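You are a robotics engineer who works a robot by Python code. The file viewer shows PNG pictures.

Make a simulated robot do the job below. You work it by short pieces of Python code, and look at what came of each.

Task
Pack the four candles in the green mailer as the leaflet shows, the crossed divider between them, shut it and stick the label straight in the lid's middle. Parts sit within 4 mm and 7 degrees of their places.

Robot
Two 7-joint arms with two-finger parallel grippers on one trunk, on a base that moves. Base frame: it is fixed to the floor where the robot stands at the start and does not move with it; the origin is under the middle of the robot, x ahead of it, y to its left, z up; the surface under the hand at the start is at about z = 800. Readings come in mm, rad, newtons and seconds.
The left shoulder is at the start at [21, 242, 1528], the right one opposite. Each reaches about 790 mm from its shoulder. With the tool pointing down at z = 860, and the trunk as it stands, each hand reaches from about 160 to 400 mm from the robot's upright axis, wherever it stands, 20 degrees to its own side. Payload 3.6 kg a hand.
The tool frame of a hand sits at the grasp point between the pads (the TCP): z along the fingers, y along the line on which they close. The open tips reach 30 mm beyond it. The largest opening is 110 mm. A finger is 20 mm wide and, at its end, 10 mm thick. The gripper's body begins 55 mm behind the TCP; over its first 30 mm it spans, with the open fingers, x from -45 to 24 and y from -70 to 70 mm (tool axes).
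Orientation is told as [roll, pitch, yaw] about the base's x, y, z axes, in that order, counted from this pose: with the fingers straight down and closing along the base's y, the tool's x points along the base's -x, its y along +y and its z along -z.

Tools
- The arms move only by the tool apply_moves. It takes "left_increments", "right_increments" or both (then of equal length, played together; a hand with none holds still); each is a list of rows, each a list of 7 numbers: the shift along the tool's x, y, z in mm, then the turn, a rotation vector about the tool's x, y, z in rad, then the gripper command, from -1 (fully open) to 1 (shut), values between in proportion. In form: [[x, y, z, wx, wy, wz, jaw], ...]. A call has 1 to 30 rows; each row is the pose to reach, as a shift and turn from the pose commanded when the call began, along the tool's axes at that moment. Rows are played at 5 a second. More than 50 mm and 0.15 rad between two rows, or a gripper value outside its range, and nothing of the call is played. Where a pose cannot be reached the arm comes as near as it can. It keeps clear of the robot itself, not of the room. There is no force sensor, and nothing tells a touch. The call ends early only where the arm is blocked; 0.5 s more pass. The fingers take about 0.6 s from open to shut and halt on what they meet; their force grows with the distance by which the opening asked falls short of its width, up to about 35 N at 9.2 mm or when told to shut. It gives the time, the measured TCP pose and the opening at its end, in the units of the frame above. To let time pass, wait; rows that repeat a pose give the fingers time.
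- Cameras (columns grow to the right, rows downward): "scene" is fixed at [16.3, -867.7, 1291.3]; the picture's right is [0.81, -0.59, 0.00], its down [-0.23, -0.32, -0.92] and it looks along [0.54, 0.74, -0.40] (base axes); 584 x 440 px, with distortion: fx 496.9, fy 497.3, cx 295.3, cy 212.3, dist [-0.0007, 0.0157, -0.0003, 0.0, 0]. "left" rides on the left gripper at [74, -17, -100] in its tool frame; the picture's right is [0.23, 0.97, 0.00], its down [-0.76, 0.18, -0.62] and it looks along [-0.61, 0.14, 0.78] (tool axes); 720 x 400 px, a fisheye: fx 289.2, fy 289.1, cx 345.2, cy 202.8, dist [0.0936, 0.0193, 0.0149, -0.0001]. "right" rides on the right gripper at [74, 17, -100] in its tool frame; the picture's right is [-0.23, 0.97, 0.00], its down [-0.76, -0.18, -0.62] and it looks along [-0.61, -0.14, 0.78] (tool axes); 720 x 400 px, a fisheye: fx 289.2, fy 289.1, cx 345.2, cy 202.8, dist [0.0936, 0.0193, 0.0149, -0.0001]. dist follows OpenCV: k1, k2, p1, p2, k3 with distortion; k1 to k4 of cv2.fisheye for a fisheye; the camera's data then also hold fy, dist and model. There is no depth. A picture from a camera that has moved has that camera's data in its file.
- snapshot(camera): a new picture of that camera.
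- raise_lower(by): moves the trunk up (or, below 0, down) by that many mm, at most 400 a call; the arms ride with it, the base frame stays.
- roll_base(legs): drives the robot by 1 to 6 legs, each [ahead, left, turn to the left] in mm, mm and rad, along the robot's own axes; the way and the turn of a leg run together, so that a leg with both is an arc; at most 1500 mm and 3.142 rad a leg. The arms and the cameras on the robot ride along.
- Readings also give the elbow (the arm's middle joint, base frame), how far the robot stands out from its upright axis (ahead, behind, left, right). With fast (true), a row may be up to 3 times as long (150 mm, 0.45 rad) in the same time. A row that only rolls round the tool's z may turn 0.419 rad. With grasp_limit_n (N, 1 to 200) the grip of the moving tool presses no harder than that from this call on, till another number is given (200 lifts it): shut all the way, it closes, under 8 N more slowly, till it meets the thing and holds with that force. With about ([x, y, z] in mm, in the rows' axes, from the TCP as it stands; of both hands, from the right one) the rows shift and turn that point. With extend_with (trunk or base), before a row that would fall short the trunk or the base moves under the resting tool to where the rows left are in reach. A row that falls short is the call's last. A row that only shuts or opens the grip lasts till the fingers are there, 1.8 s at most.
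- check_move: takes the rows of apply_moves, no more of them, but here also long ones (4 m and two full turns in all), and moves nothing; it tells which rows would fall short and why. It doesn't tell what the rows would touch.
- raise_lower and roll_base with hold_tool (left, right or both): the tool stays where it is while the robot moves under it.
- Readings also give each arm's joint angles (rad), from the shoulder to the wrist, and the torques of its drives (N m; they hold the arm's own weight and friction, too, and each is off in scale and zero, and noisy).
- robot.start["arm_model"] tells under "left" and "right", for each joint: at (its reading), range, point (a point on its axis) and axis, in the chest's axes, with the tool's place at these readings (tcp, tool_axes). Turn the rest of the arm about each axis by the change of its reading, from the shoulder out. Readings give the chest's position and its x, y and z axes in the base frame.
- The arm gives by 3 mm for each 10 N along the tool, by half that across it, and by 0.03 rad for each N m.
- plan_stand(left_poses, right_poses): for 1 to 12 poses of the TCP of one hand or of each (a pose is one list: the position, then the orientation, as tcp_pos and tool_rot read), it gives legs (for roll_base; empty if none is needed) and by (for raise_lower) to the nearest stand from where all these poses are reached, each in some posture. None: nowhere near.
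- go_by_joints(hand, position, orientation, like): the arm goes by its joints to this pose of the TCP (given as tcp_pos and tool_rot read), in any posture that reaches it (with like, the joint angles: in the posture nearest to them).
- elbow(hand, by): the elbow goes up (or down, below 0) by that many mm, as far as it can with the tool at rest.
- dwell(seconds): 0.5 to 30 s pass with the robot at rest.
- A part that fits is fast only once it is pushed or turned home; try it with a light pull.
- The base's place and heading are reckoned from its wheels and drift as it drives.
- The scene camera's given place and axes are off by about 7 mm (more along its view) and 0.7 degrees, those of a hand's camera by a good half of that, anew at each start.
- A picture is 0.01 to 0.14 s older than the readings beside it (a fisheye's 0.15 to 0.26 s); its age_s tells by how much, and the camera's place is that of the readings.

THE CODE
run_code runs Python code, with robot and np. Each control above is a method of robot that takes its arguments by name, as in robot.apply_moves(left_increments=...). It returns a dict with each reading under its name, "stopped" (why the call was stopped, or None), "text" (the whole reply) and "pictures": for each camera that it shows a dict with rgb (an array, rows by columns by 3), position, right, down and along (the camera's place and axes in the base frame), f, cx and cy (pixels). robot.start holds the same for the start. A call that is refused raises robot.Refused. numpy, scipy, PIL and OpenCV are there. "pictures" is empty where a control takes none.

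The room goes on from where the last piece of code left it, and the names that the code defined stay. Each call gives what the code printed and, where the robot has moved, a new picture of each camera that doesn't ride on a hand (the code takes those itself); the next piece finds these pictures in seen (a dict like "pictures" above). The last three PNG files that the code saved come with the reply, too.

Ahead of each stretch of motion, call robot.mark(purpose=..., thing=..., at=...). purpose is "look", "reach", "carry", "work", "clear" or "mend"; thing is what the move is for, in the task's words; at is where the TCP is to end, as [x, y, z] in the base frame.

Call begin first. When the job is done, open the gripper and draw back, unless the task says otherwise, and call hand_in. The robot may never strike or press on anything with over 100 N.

Request:
begin()

```text
The code runs in /workdir/runs/start0.
time: 0.0
left_tcp_pos: [407.0, 60.4, 1100.7]
left_tool_rot: [0.0, -0.001, 0.002]
left_finger_gap: 110.0
left_joint angles: [0.347, -0.141, -0.431, 1.452, 0.862, -2.3, 1.299]
left_joint torques: [9.64, -4.67, 0.71, 5.85, -0.02, 0.06, -0.01]
left_elbow: [150.2, 186.1, 1249.9]
right_tcp_pos: [455.7, -313.9, 1141.3]
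right_tool_rot: [-0.001, 0.001, -0.001]
right_finger_gap: 110.1
right_joint angles: [0.485, -0.099, 0.356, 1.487, 1.932, 2.452, 1.827]
right_joint torques: [13.42, 0.93, -1.34, 6.32, -0.05, -0.15, -0.14]
right_elbow: [192.1, -219.5, 1264.4]
trunk travel left (down, up): [-641.0, 122.0]
robot x, y, heading: [-2.7, 0.3, 0.002]
stands out: [509.0, 275.0, 302.0, 384.0]
chest position: [1.5, -0.7, 1527.6]
chest axes: [[1.0, 0.0, -0.0039], [0.0, 1.0, 0.0001], [0.0039, -0.0001, 1.0]]
at 0 s; pictures: scene
```

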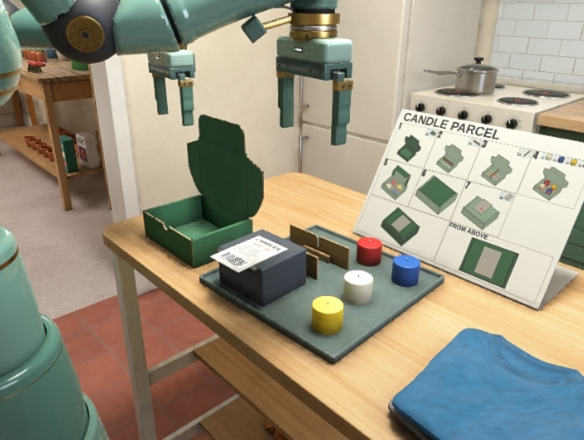

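```python
import numpy as np, cv2
from PIL import Image
print(robot.start.keys())
print(robot.start['arm_model'])
P={}
for c in ['scene','left','right']:
    r=robot.snapshot(camera=c)
    p=r['pictures'][c]; P[c]=p
    print(c,{k:v for k,v in p.items() if k!='rgb'})
    im=Image.fromarray(p['rgb']); im.resize((im.width*2,im.height*2),Image.LANCZOS).save(f'{c}0.png')
```

```text
dict_keys(['stopped', 'text', 'time', 'left_tcp_pos', 'left_tool_rot', 'left_finger_gap', 'left_joint angles', 'left_joint torques', 'left_elbow', 'right_tcp_pos', 'right_tool_rot', 'right_finger_gap', 'right_joint angles', 'right_joint torques', 'right_elbow', 'trunk travel left (down, up)', 'robot x, y, heading', 'stands out', 'chest position', 'chest axes', 'pictures', 'arm_model'])
{'left': {'at': [0.34819, -0.14137, -0.43179, 1.45211, 0.86289, -2.30052, 1.29922], 'range': [[-1.15192, 2.96706], [-0.40143, 2.56563], [-2.56563, 2.56563], [0.03491, 2.51327], [-2.86234, 2.86234], [-2.86234, 2.86234], [-3.00197, 3.00197]], 'point': [[19.4, 173.8, 0.2], [19.4, 241.8, 0.2], [51.1, 228.6, -86.9], [149.2, 185.8, -279.4], [236.1, 143.7, -284.3], [406.0, 59.8, -234.8], [406.2, 59.8, -289.8]], 'axis': [[0.0, -1.0, 0.0001], [0.9399, 0.0, 0.3415], [-0.3381, 0.141, 0.9305], [-0.437, -0.8992, -0.0225], [-0.8677, 0.4281, -0.2529], [-0.836, -0.2323, 0.4972], [-0.0036, 0.0001, 1.0]], 'slides': [False, False, False, False, False, False, False], 'tcp': [406.7, 59.8, -424.8], 'tool_axes': [[-1.0, 0.0, -0.0036], [0.0, 1.0, -0.0001], [0.0036, -0.0001, -1.0]]}, 'right': {'at': [0.4859, -0.09966, 0.35675, 1.48702, 1.93138, 2.45289, 1.82719], 'range': [[-1.15192, 2.96706], [-0.40143, 2.56563], [-2.56563, 2.56563], [0.03491, 2.51327], [-2.86234, 2.86234], [-2.86234, 2.86234], [-3.00197, 3.00197]], 'point': [[19.4, -173.6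, 0.3], [19.4, -241.6, 0.3], [63.0, -232.3, -82.1], [189.2, -220.7, -262.3], [281.8, -248.1, -258.2], [454.2, -314.3, -193.2], [454.5, -314.3, -248.2]], 'axis': [[0.0, -1.0, 0.0001], [-0.8841, 0.0, -0.4674], [0.4651, 0.0993, -0.8797], [-0.2652, -0.9324, -0.2455], [0.8806, -0.3379, 0.3322], [0.8397, 0.2196, -0.4968], [0.004, 0.0002, -1.0]], 'slides': [False, False, False, False, False, False, False], 'tcp': [455.0, -314.3, -383.2], 'tool_axes': [[-1.0, 0.0, -0.004], [0.0, 1.0, 0.0002], [0.004, 0.0002, -1.0]]}}
scene {'position': array([  16.3, -867.7, 1291.3]), 'right': array([ 0.8071, -0.5904,  0.    ]), 'down': array([-0.2337, -0.3195, -0.9183]), 'along': array([ 0.5422,  0.7412, -0.3958]), 'f': 496.9, 'cx': 295.3, 'cy': 212.3, 'fy': 497.3, 'dist': array([-0.0007,  0.0157, -0.0003,  0.    ,  0.    ]), 'model': 'radial', 'age_s': 0.046}
left {'position': array([ 333.5,   41.2, 1200. ]), 'right': array([-0.2268,  0.9739,  0.0012]), 'down': array([0.7621, 0.1768, 0.6228]), 'along': array([ 0.6064,  0.1422, -0.7823]), 'f': 289.2, 'cx': 345.2, 'cy': 202.8, 'fy': 289.1, 'dist': array([ 0.0936,  0.0193,  0.0149, -0.0001]), 'model': 'fisheye', 'age_s': 0.189}
right {'position': array([ 380.1, -296.7, 1242.4]), 'right': array([2.265e-01, 9.740e-01, 4.000e-04]), 'down': array([ 0.7625, -0.1776,  0.6221]), 'along': array([ 0.606 , -0.1407, -0.7829]), 'f': 289.2, 'cx': 345.2, 'cy': 202.8, 'fy': 289.1, 'dist': array([ 0.0936,  0.0193,  0.0149, -0.0001]), 'model': 'fisheye', 'age_s': 0.227}
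at 0 s; pictures: scene0.png, left0.png, right0.png
```

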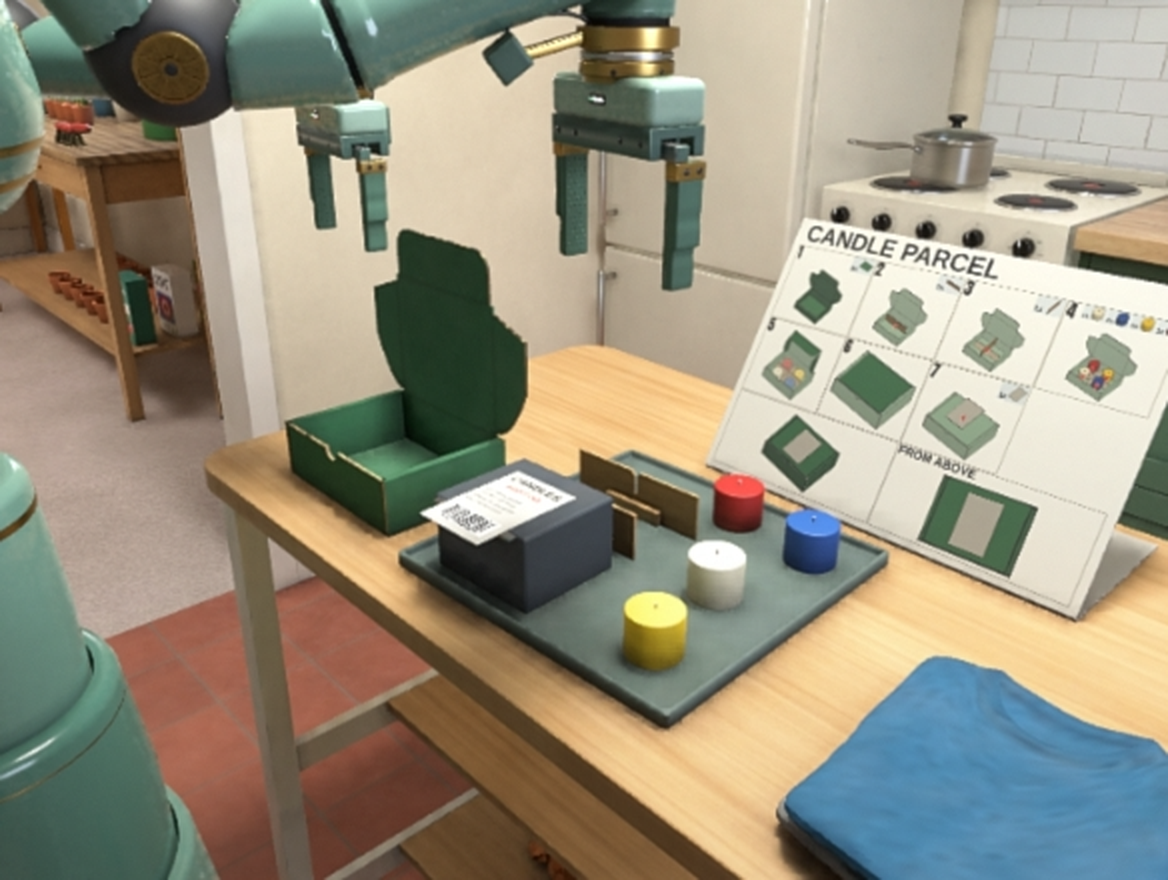

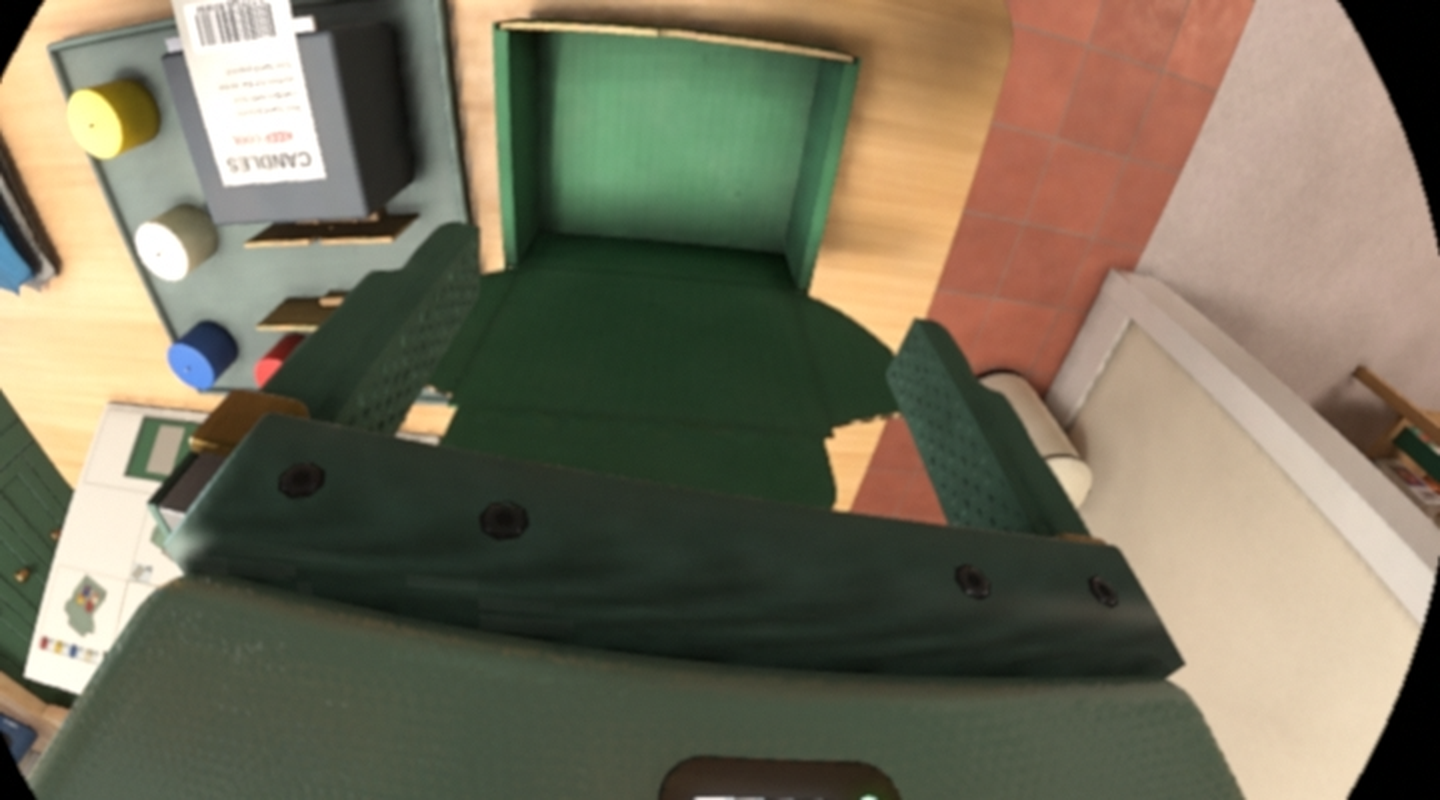

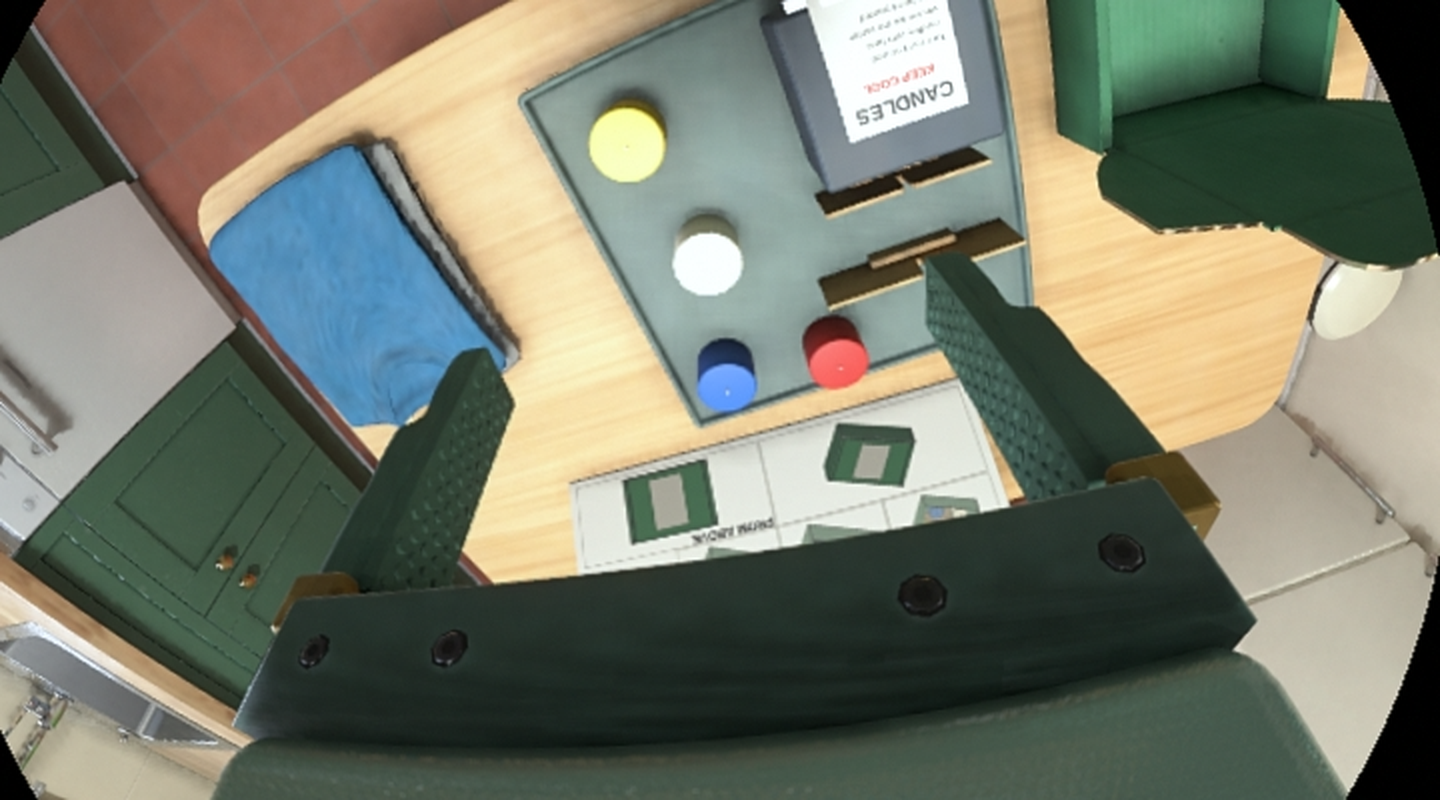

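```python
def avg(c,n=8):
    acc=0
    for i in range(n):
        p=robot.snapshot(camera=c)['pictures'][c]; acc=acc+p['rgb'].astype(float)
    p=dict(p); p['rgb']=(acc/n).round().astype(np.uint8); return p
for c in ['scene','left','right']: P[c]=avg(c)
def crop(p,x0,y0,x1,y1,s,name,rot=False,gain=1.0,gamma=1.0):
    a=p['rgb'] if isinstance(p,dict) else p
    a=a[y0:y1,x0:x1].astype(float)/255
    a=np.clip((a*gain),0,1)**gamma
    im=Image.fromarray((a*255).astype(np.uint8)).resize(((x1-x0)*s,(y1-y0)*s),Image.BICUBIC)
    if rot: im=im.rotate(180)
    im.save(name)
crop(P['scene'],350,100,584,315,5,'a.png')
crop(P['scene'],480,140,584,220,12,'b.png')
crop(P['scene'],130,105,370,315,5,'c.png',gamma=0.7)
```

```text
at 0 s; pictures: a.png, b.png, c.png
```

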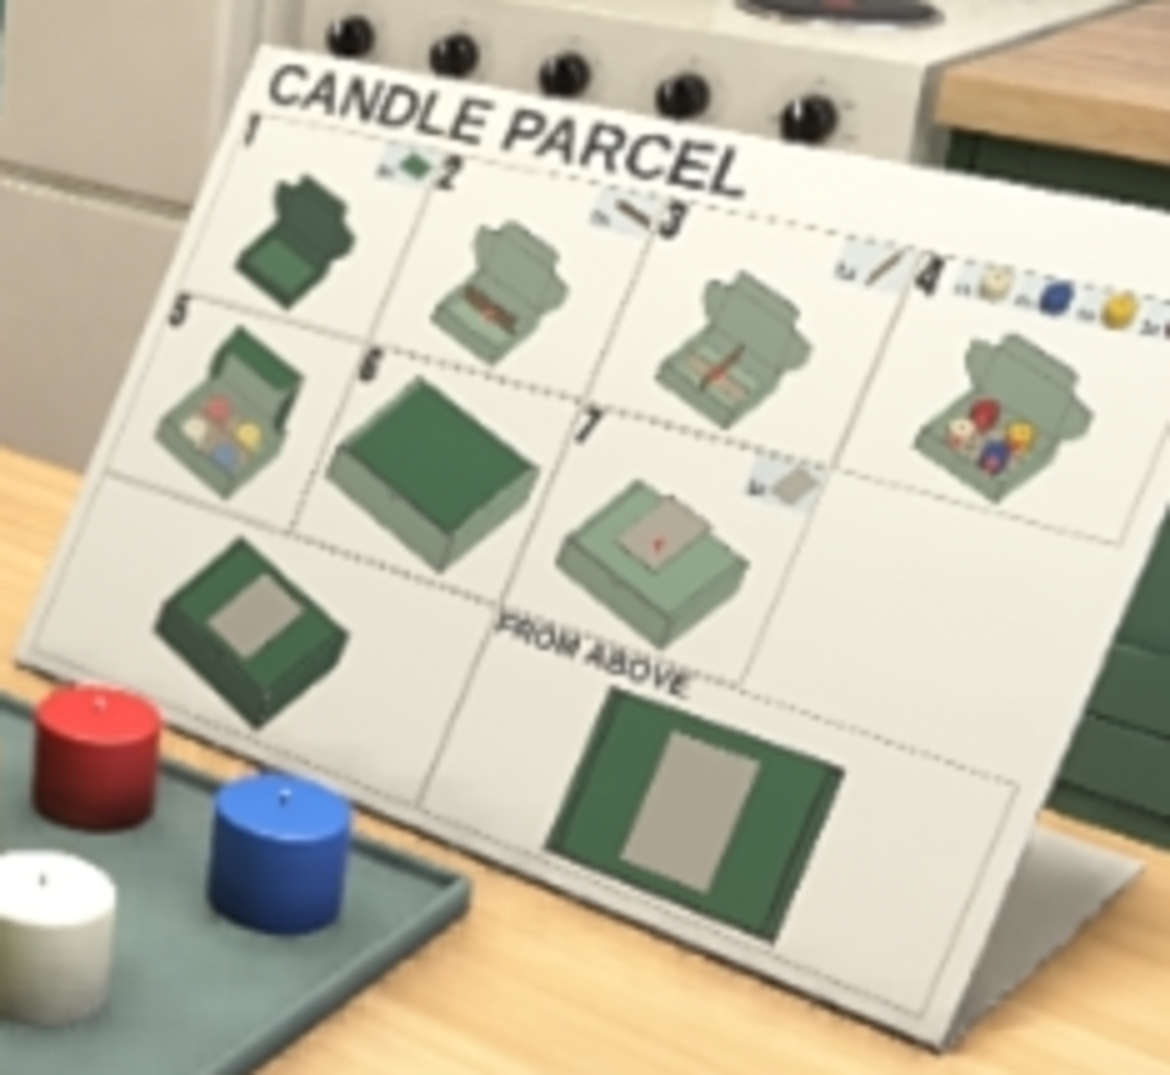

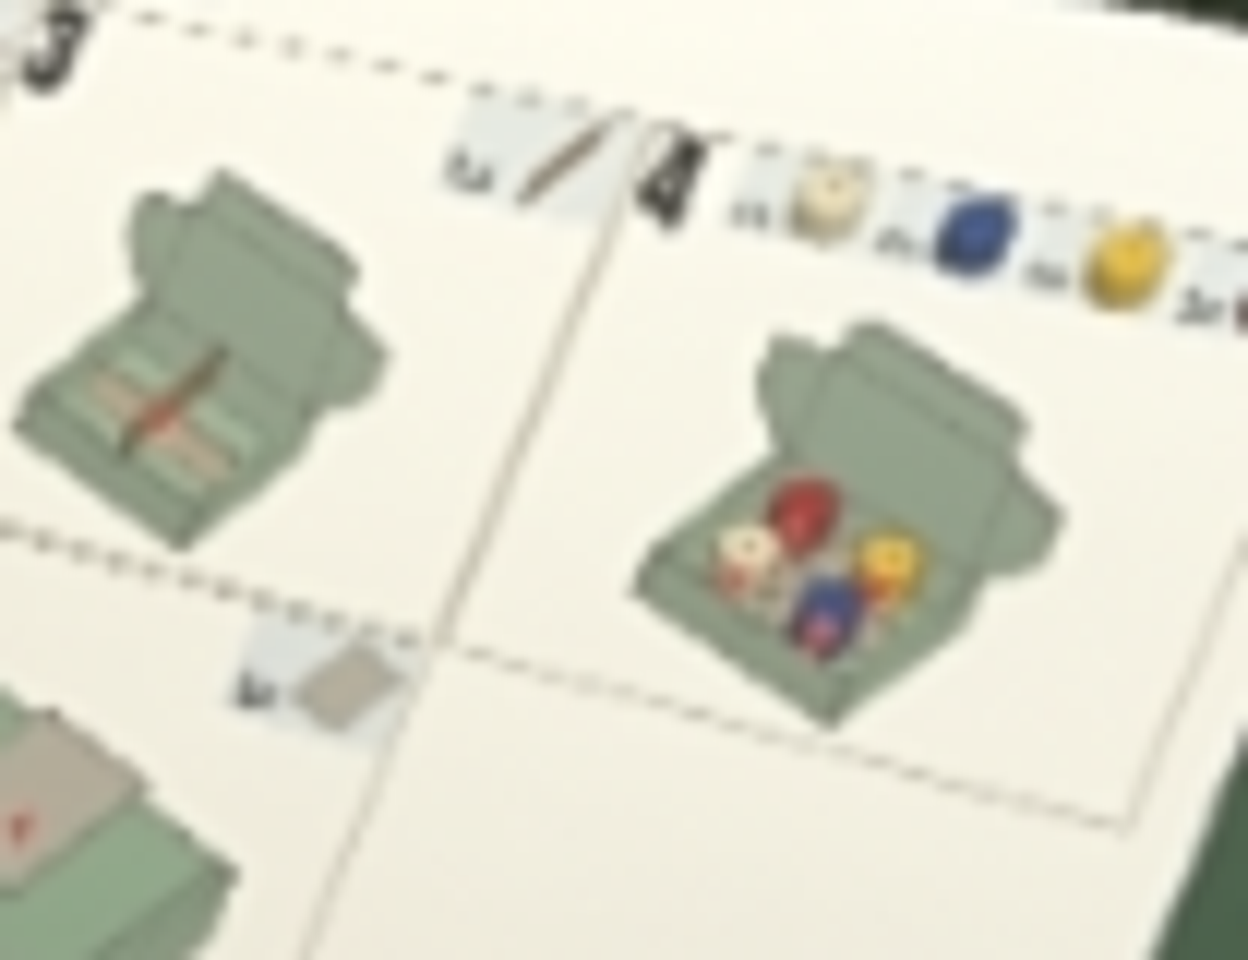

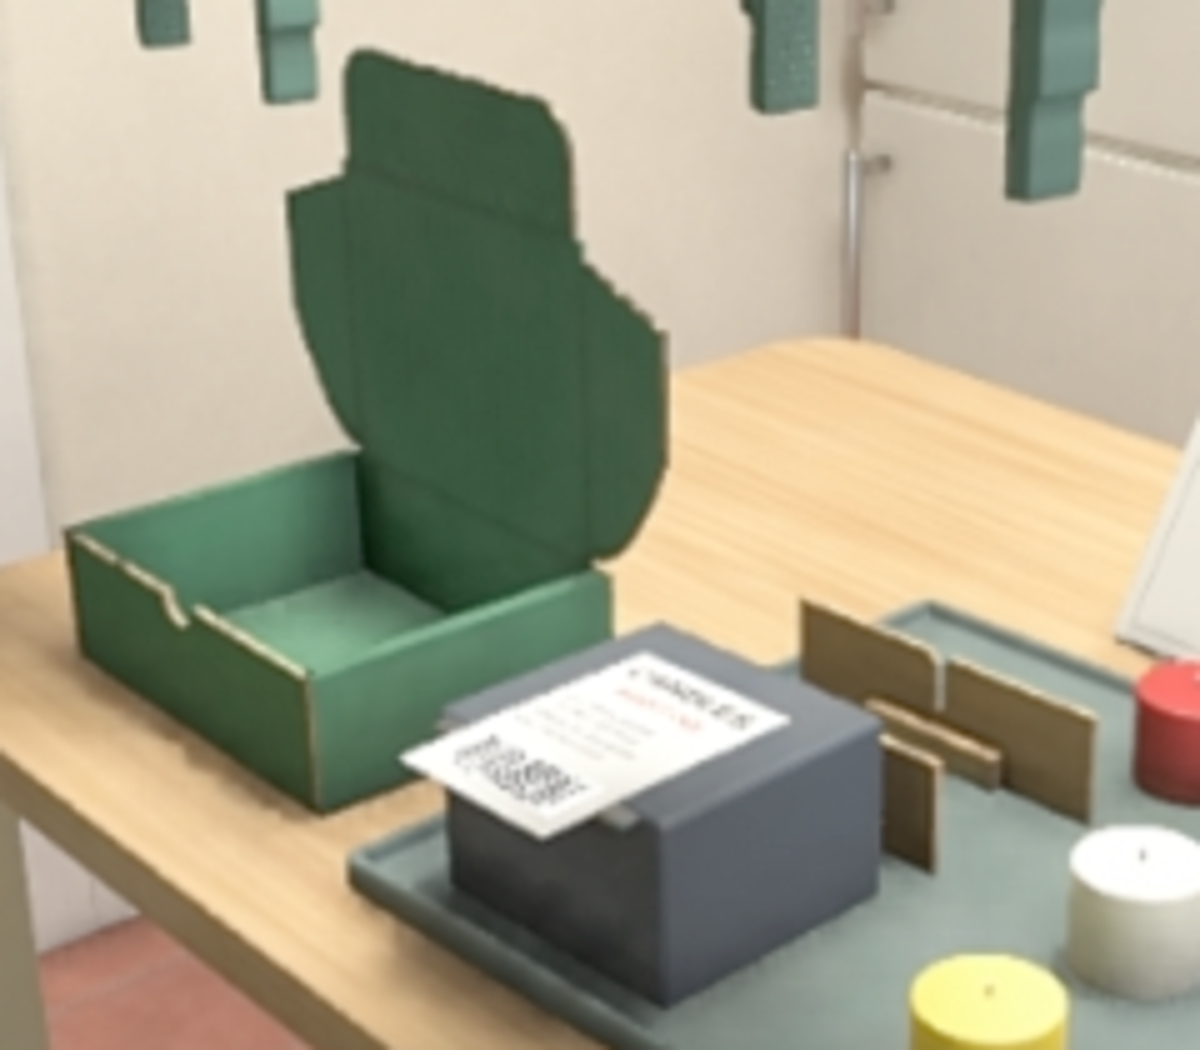

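```python
def ray(p,u,v):
    K=np.array([[p['f'],0,p['cx']],[0,p['fy'],p['cy']],[0,0,1]])
    if p['model']=='fisheye':
        x=(u-p['cx'])/p['f']; y=(v-p['cy'])/p['fy']; td=np.hypot(x,y); k=p['dist']; t=td
        for _ in range(30):
            f=t*(1+k[0]*t**2+k[1]*t**4+k[2]*t**6+k[3]*t**8)-td
            df=1+3*k[0]*t**2+5*k[1]*t**4+7*k[2]*t**6+9*k[3]*t**8
            t-=f/df
        c=np.array([np.sin(t)*x/td,np.sin(t)*y/td,np.cos(t)]) if td>1e-9 else np.array([0,0,1.])
    else:
        q=cv2.undistortPoints(np.array([[[u,v]]],float),K,np.array(p['dist']))[0,0]
        c=np.array([q[0],q[1],1]); c/=np.linalg.norm(c)
    R=np.array([p['right'],p['down'],p['along']]).T
    d=R@c
    return np.array(p['position'],float),d/np.linalg.norm(d)
def proj(p,X):
    X=np.atleast_2d(np.array(X,float))
    R=np.array([p['right'],p['down'],p['along']])
    c=(X-p['position'])@R.T
    k=p['dist']
    if p['model']=='fisheye':
        r=np.hypot(c[:,0],c[:,1])+1e-12; t=np.arctan2(r,c[:,2])
        td=t*(1+k[0]*t**2+k[1]*t**4+k[2]*t**6+k[3]*t**8)
        x=c[:,0]/r*td; y=c[:,1]/r*td
    else:
        x0=c[:,0]/c[:,2]; y0=c[:,1]/c[:,2]; r2=x0**2+y0**2
        f=1+k[0]*r2+k[1]*r2**2+k[4]*r2**3
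        x=x0*f+2*k[2]*x0*y0+k[3]*(r2+2*x0**2); y=y0*f+k[2]*(r2+2*y0**2)+2*k[3]*x0*y0
    return np.stack([x*p['f']+p['cx'],y*p['fy']+p['cy']],1)
def onz(p,u,v,z):
    o,d=ray(p,u,v); return o+d*(z-o[2])/d[2]
def tri(*obs):
    A=np.zeros((3,3)); b=np.zeros(3); rs=[ray(p,u,v) for p,u,v in obs]
    for o,d in rs:
        M=np.eye(3)-np.outer(d,d); A+=M; b+=M@o
    X=np.linalg.solve(A,b)
    return X.round(1),[round(float(np.linalg.norm(np.cross(X-o,d))),1) for o,d in rs]
from PIL import ImageDraw
def gcrop(p,x0,y0,x1,y1,s,name,gamma=1.0,step=10,pts=None,lines=None,gain=1.0):
    a=p['rgb'][y0:y1,x0:x1].astype(float)/255
    im=Image.fromarray((np.clip(a*gain,0,1)**gamma*255).astype(np.uint8)).resize(((x1-x0)*s,(y1-y0)*s),Image.BICUBIC)
    d=ImageDraw.Draw(im)
    f=lambda u,v:((u-x0+.5)*s,(v-y0+.5)*s)
    if step:
      for u in range((x0//step+1)*step,x1,step):
        d.text((f(u,0)[0]-8,0),str(u),fill=(255,0,255))
        for v in range((y0//step+1)*step,y1,step):
            X,Y=f(u,v); d.rectangle([X-.5,Y-.5,X+.5,Y+.5],fill=(255,0,255))
      for v in range((y0//step+1)*step,y1,step): d.text((0,f(0,v)[1]-5),str(v),fill=(255,0,255))
    if pts is not None:
        for u,v in proj(p,pts):
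            X,Y=f(u,v); d.ellipse([X-3,Y-3,X+3,Y+3],outline=(255,0,0))
    if lines is not None:
        for L in lines:
            L=np.array(L,float); Q=np.concatenate([np.linspace(L[i],L[i+1],12) for i in range(len(L)-1)])
            d.line([f(u,v) for u,v in proj(p,Q)],fill=(255,0,0))
    im.save(name)
np.set_printoptions(precision=2,suppress=True,linewidth=160)
gcrop(P['left'],230,0,470,270,5,'a.png',gamma=0.6)
gcrop(P['left'],10,0,250,210,5,'b.png',gamma=0.7)
gcrop(P['right'],280,0,530,220,5,'c.png',gamma=0.8)
```

```text
at 0 s; pictures: a.png, b.png, c.png
```

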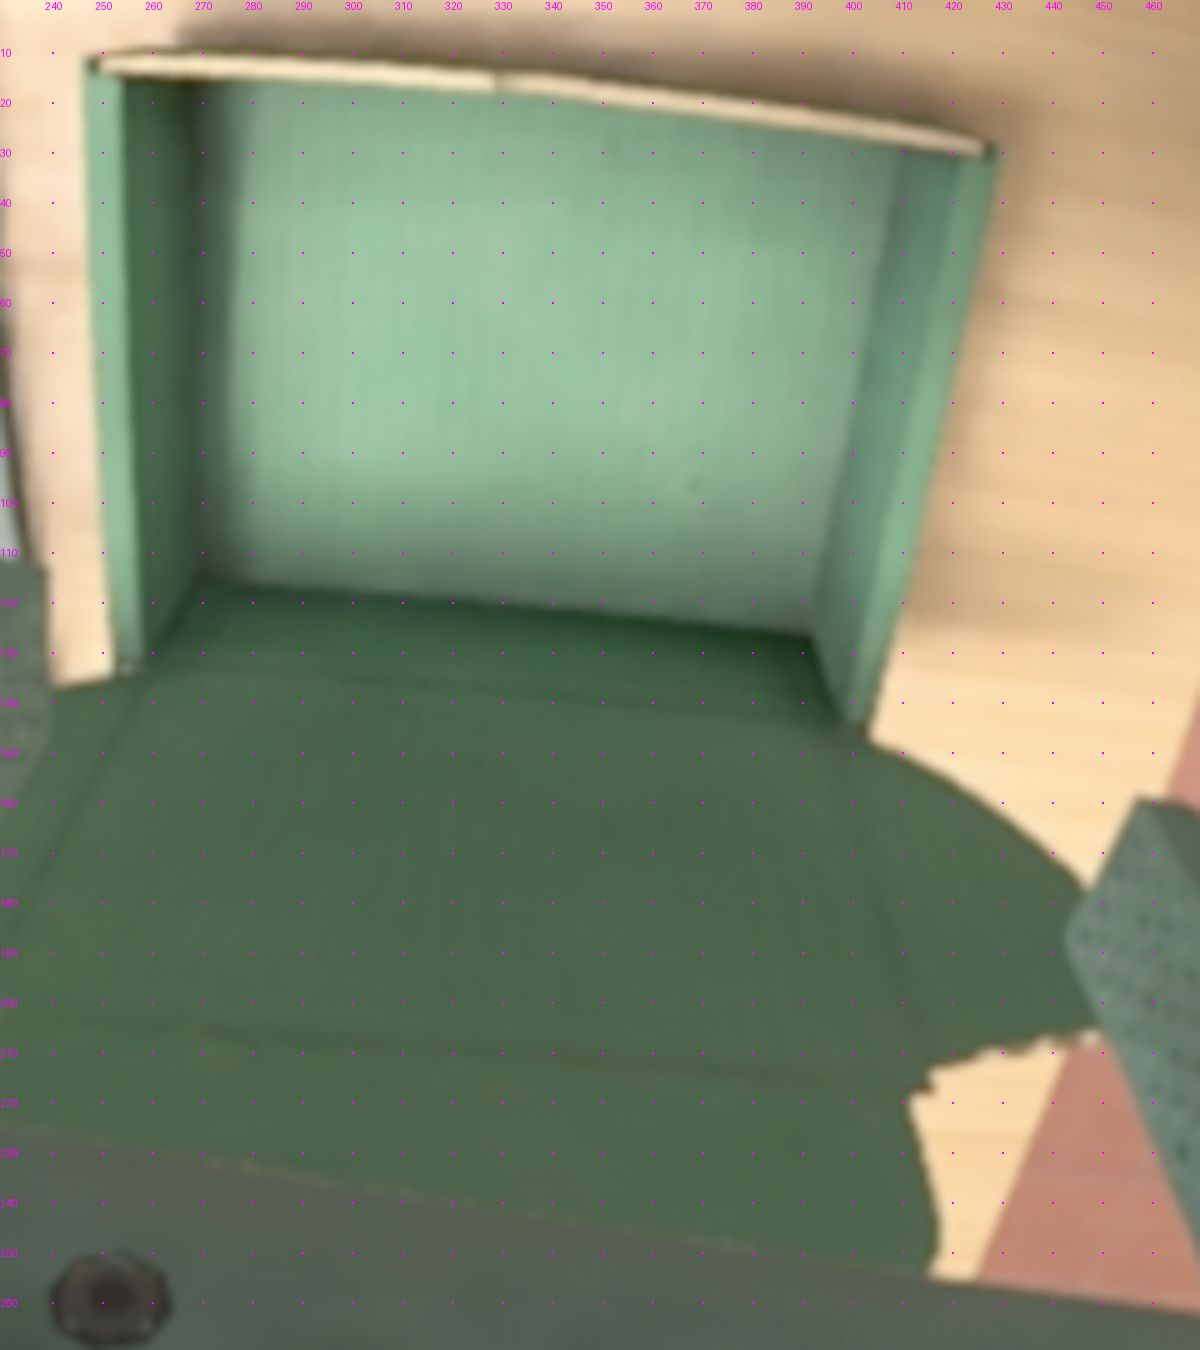

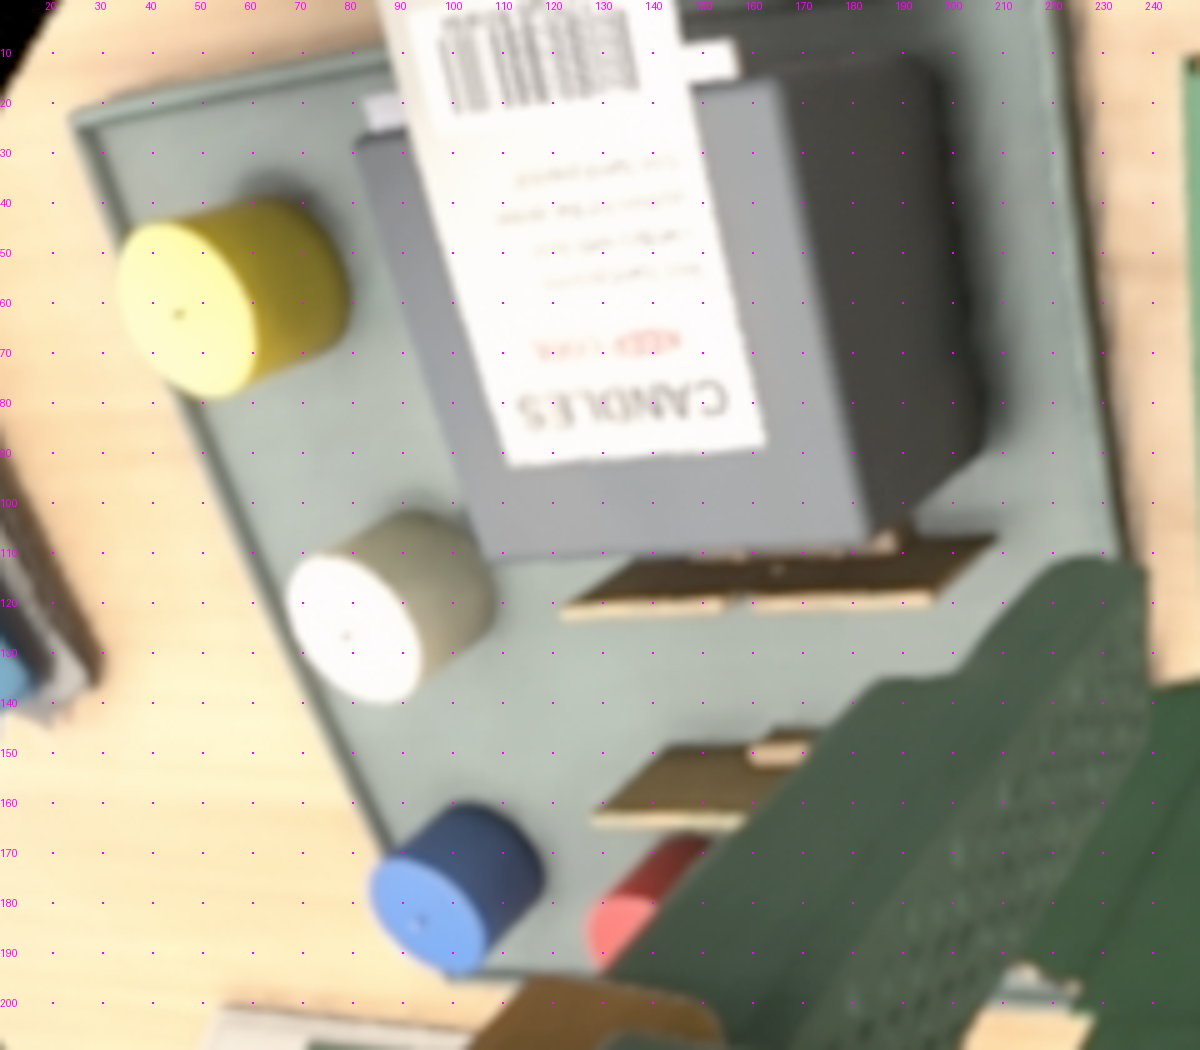

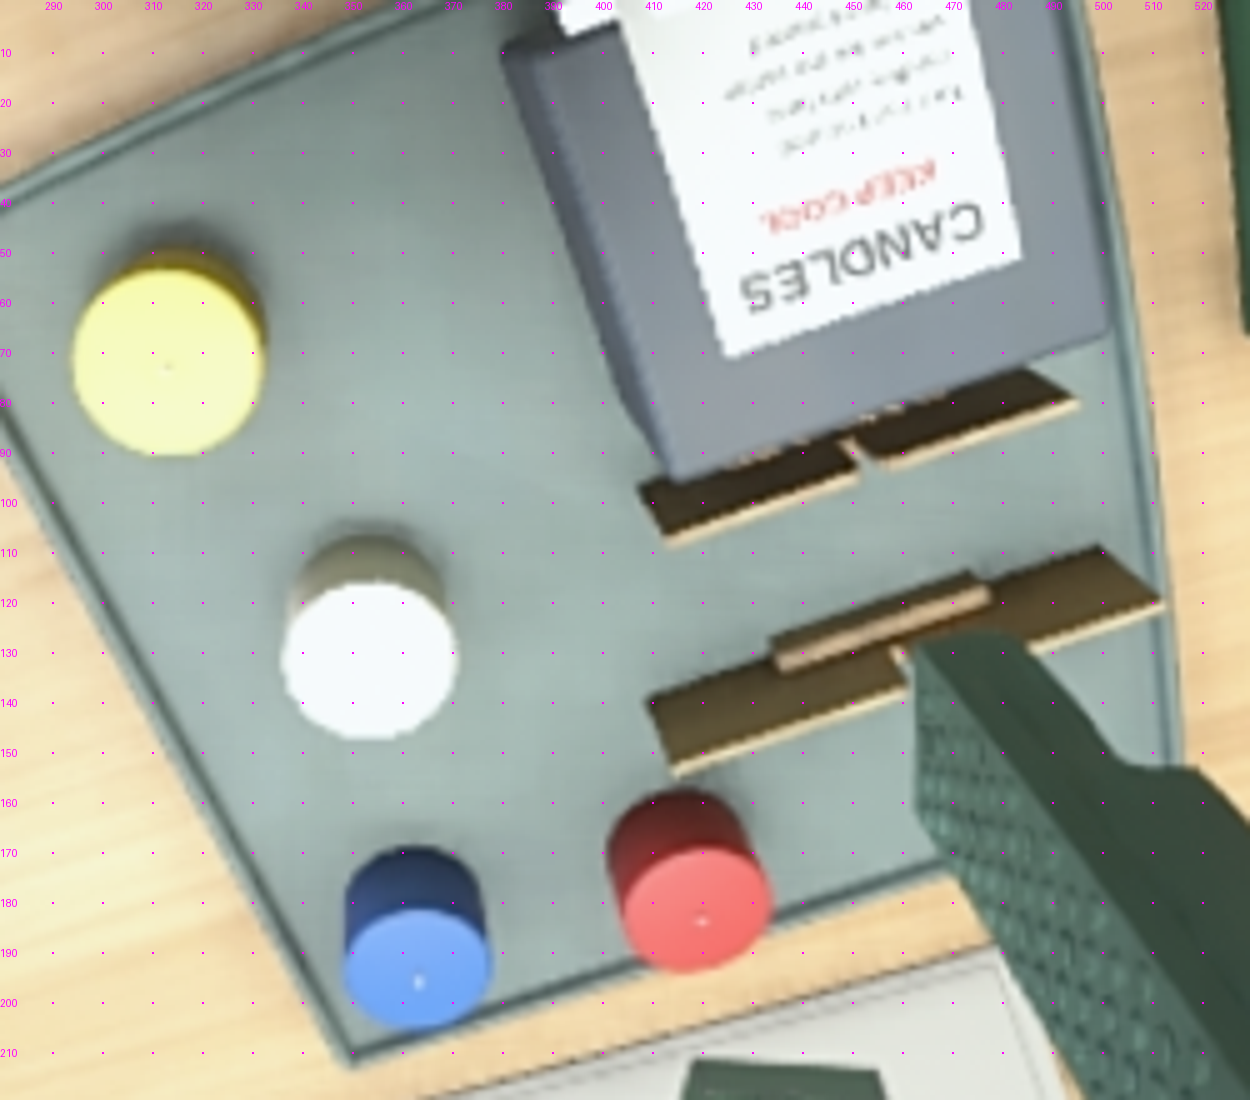

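```python
gcrop(P['scene'],135,105,275,275,8,'a.png',gamma=0.7)
gcrop(P['scene'],195,215,365,320,8,'b.png',gamma=0.7)
gcrop(P['right'],400,60,520,165,11,'c.png',gamma=0.6)
```

```text
at 0 s; pictures: a.png, b.png, c.png
```

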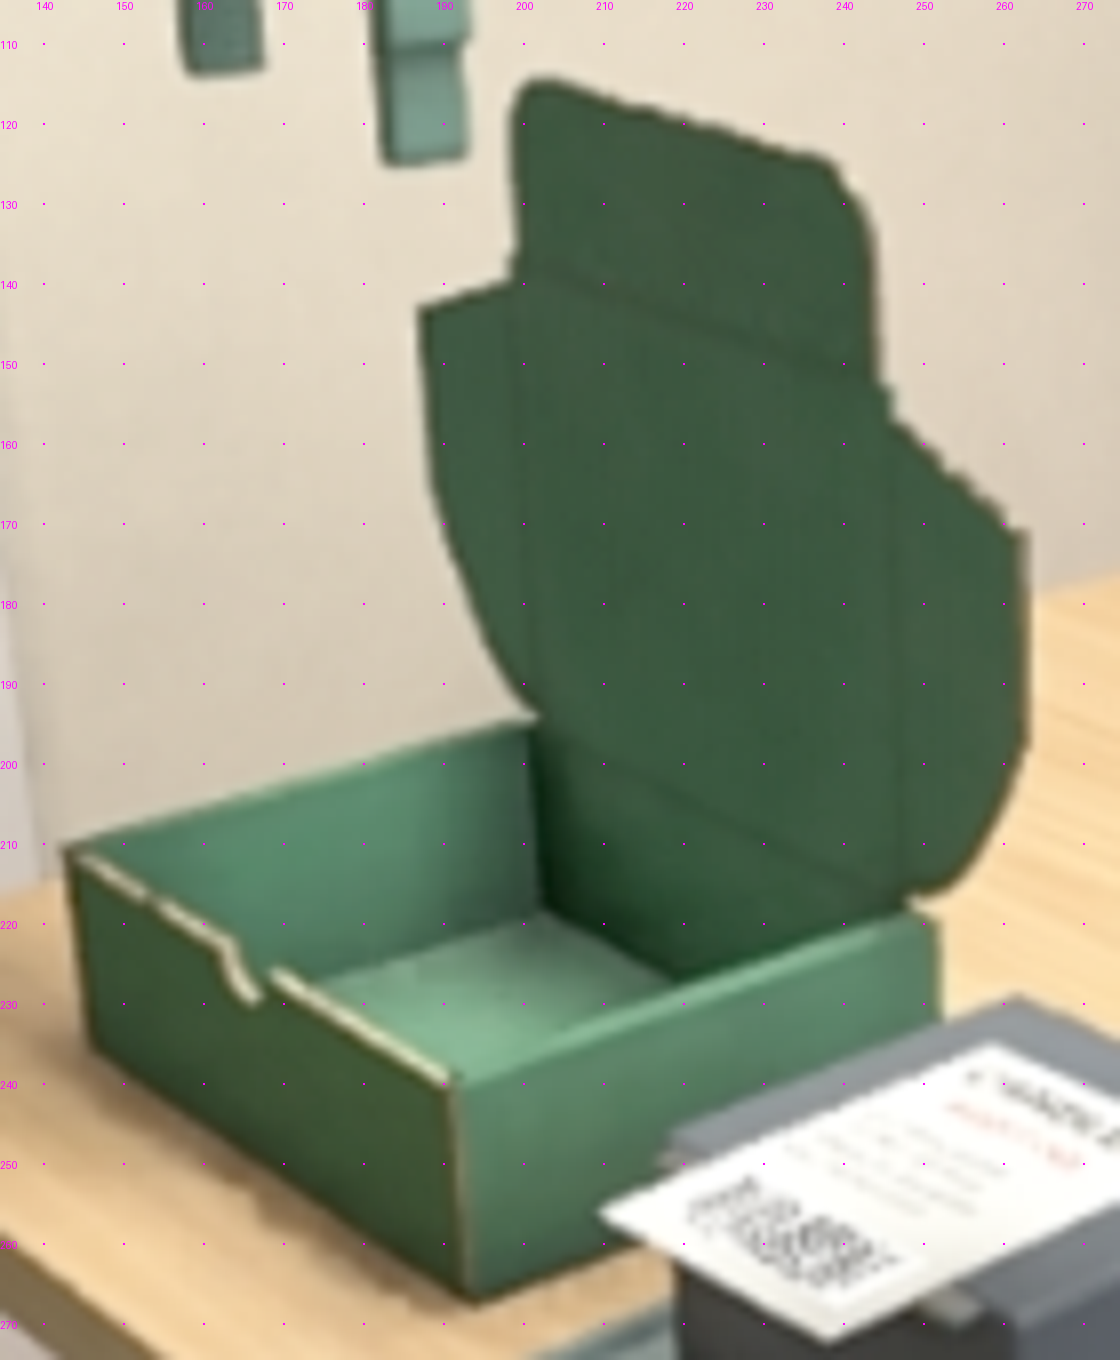

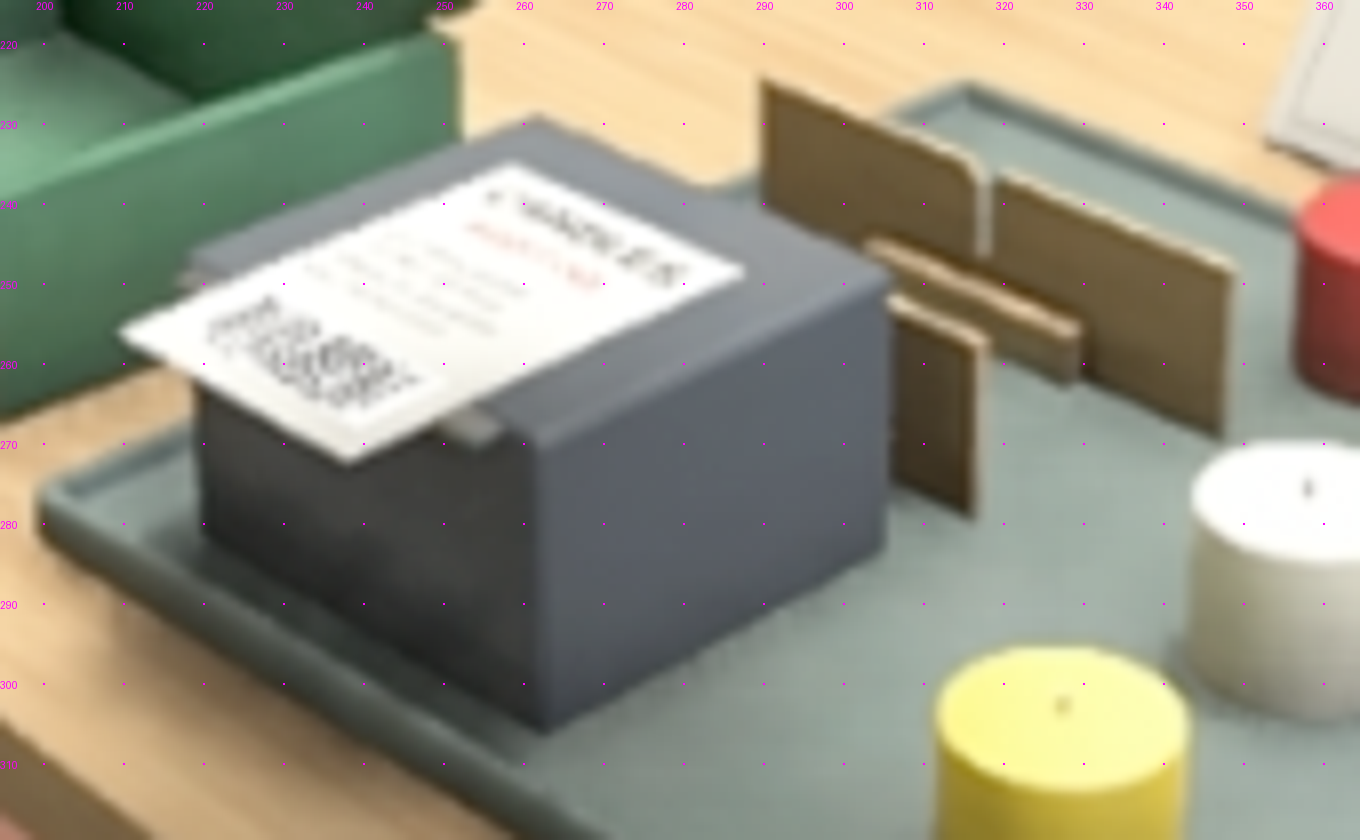

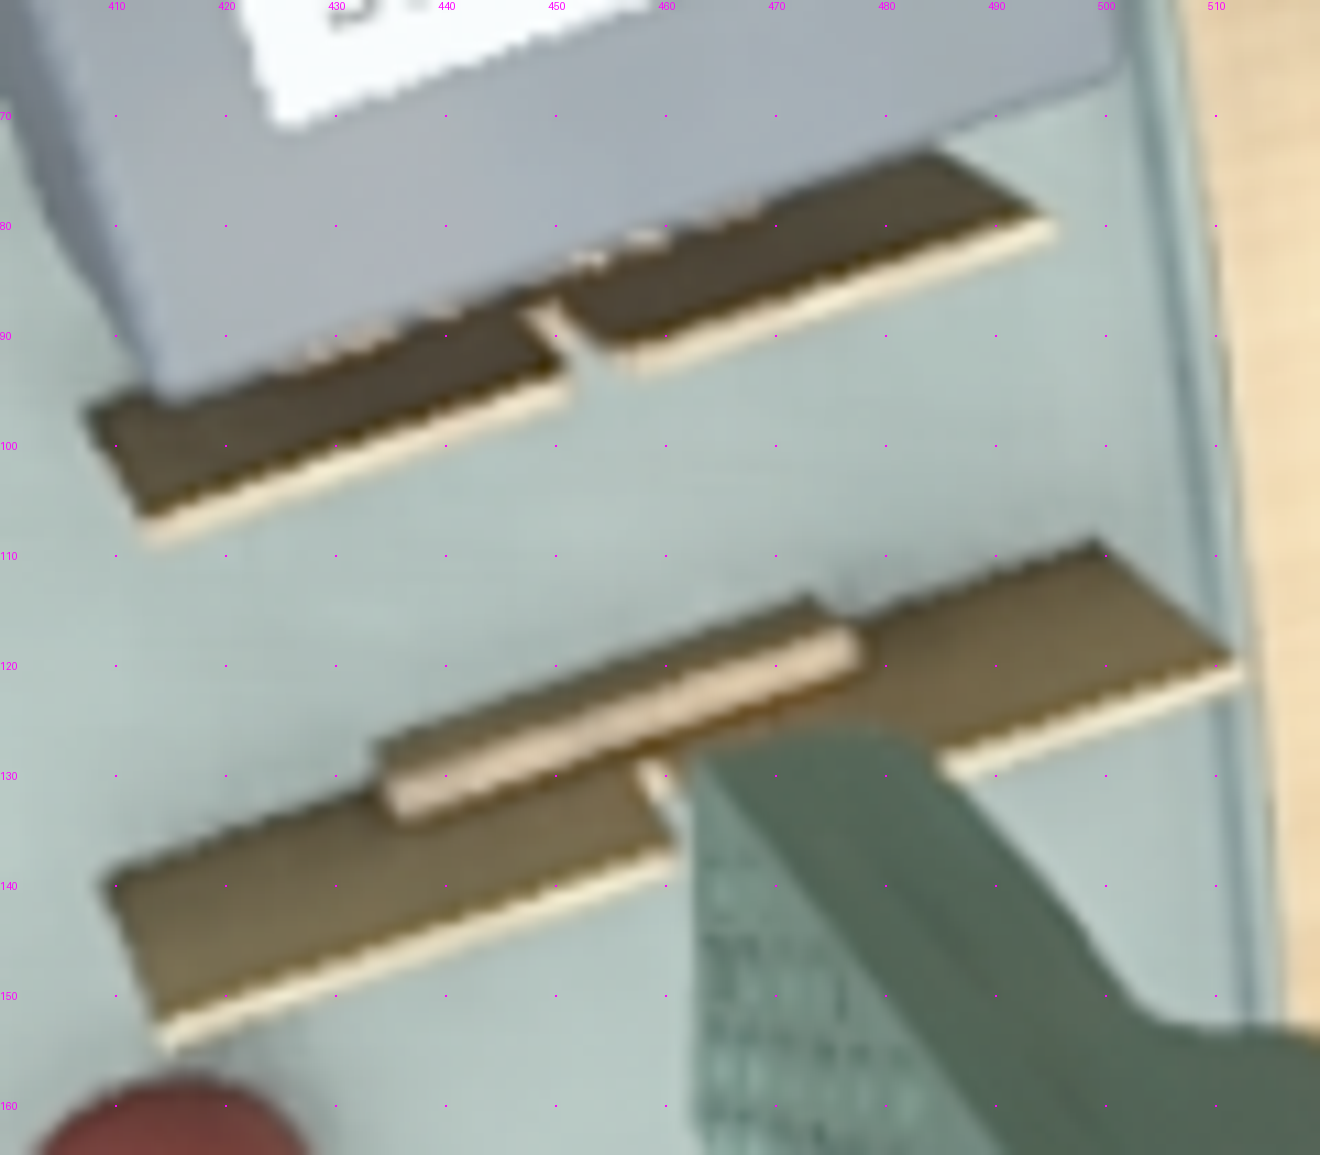

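```python
S,Lc,Rc=P['scene'],P['left'],P['right']
obs={
'box FR top':[(S,191.5,240),(Lc,246.8,11)],
'box FL top':[(S,142.5,210.5),(Lc,429,28.5)],
'box BR top':[(S,252,219.5),(Lc,252,134.5)],
'box BL floor':[(S,202.5,218),(Lc,392,126.5)],
'lid top L':[(S,198,137),(Lc,416,217)],
'earL tip':[(S,187,143),(Lc,450,206)],
'yellow':[(S,327.3,303.5),(Lc,45.5,62),(Rc,313,72)],
'white':[(S,358,276.5),(Lc,79,126.5),(Rc,353.3,131.5)],
'label far R':[(S,287.7,248.3),(Lc,111,92.7),(Rc,424.3,71.5)],
'label far L':[(S,258.5,234.7),(Lc,162.7,88.7),(Rc,484,51)],
'short R top':[(S,317.3,257),(Lc,121.5,122.3),(Rc,412.7,108)],
'short L top':[(Lc,196.5,119.3),(Rc,495.3,80)],
'long R top':[(S,348.3,248.3),(Lc,127.5,163.5),(Rc,414,154)],
'long L top':[(S,290,224),(Rc,512.5,120.5)],
'long R bot':[(S,347,269.5),(Lc,143,148.5),(Rc,408.3,139.5)],
'disp far R':[(S,306,249),(Lc,106,111.5),(Rc,414,96)],
'disp far L':[(S,261.5,228.7),(Lc,184,108),(Rc,501.5,66.5)],
'blue':[(Lc,94,183),(Rc,363,194.5)],
}
for k,o in obs.items(): print(k,*tri(*o))
gcrop(P['right'],510,0,720,150,6,'a.png',gamma=0.6)
gcrop(P['scene'],300,215,450,345,8,'b.png',gamma=0.8)
```

```text
box FR top [362.8 -57.9 863.9] [1.5, 1.5]
box FL top [338.  136.1 864.6] [1.2, 1.2]
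box BR top [510.1 -40.2 862.4] [1.9, 1.9]
box BL floor [483.3 147.8 804.7] [1.2, 1.2]
lid top L [ 485.6  143.4 1004.8] [0.7, 0.7]
earL tip [477.3 182.4 984.7] [3.0, 3.0]
yellow [ 454.9 -359.6  848. ] [4.1, 2.3, 4.0]
white [ 552.  -326.3  848.6] [4.8, 2.3, 4.7]
label far R [ 474.9 -222.3  883.4] [4.1, 2.7, 5.0]
label far L [ 460.8 -146.3  884.7] [3.8, 2.9, 5.2]
short R top [ 530.9 -237.8  854.9] [4.3, 2.7, 5.2]
short L top [ 509.  -118.   860.6] [3.9, 3.9]
long R top [ 603.2 -243.6  854.4] [5.6, 2.9, 6.9]
long L top [585.  -76.  844.3] [3.1, 3.1]
long R bot [ 602.2 -243.6  807.5] [5.0, 2.8, 6.3]
disp far R [ 504.1 -238.5  880.4] [4.6, 3.1, 5.9]
disp far L [ 483.5 -121.5  881.5] [4.0, 3.1, 5.8]
blue [ 665.8 -334.   851.9] [4.9, 4.9]
at 0 s; pictures: a.png, b.png
```

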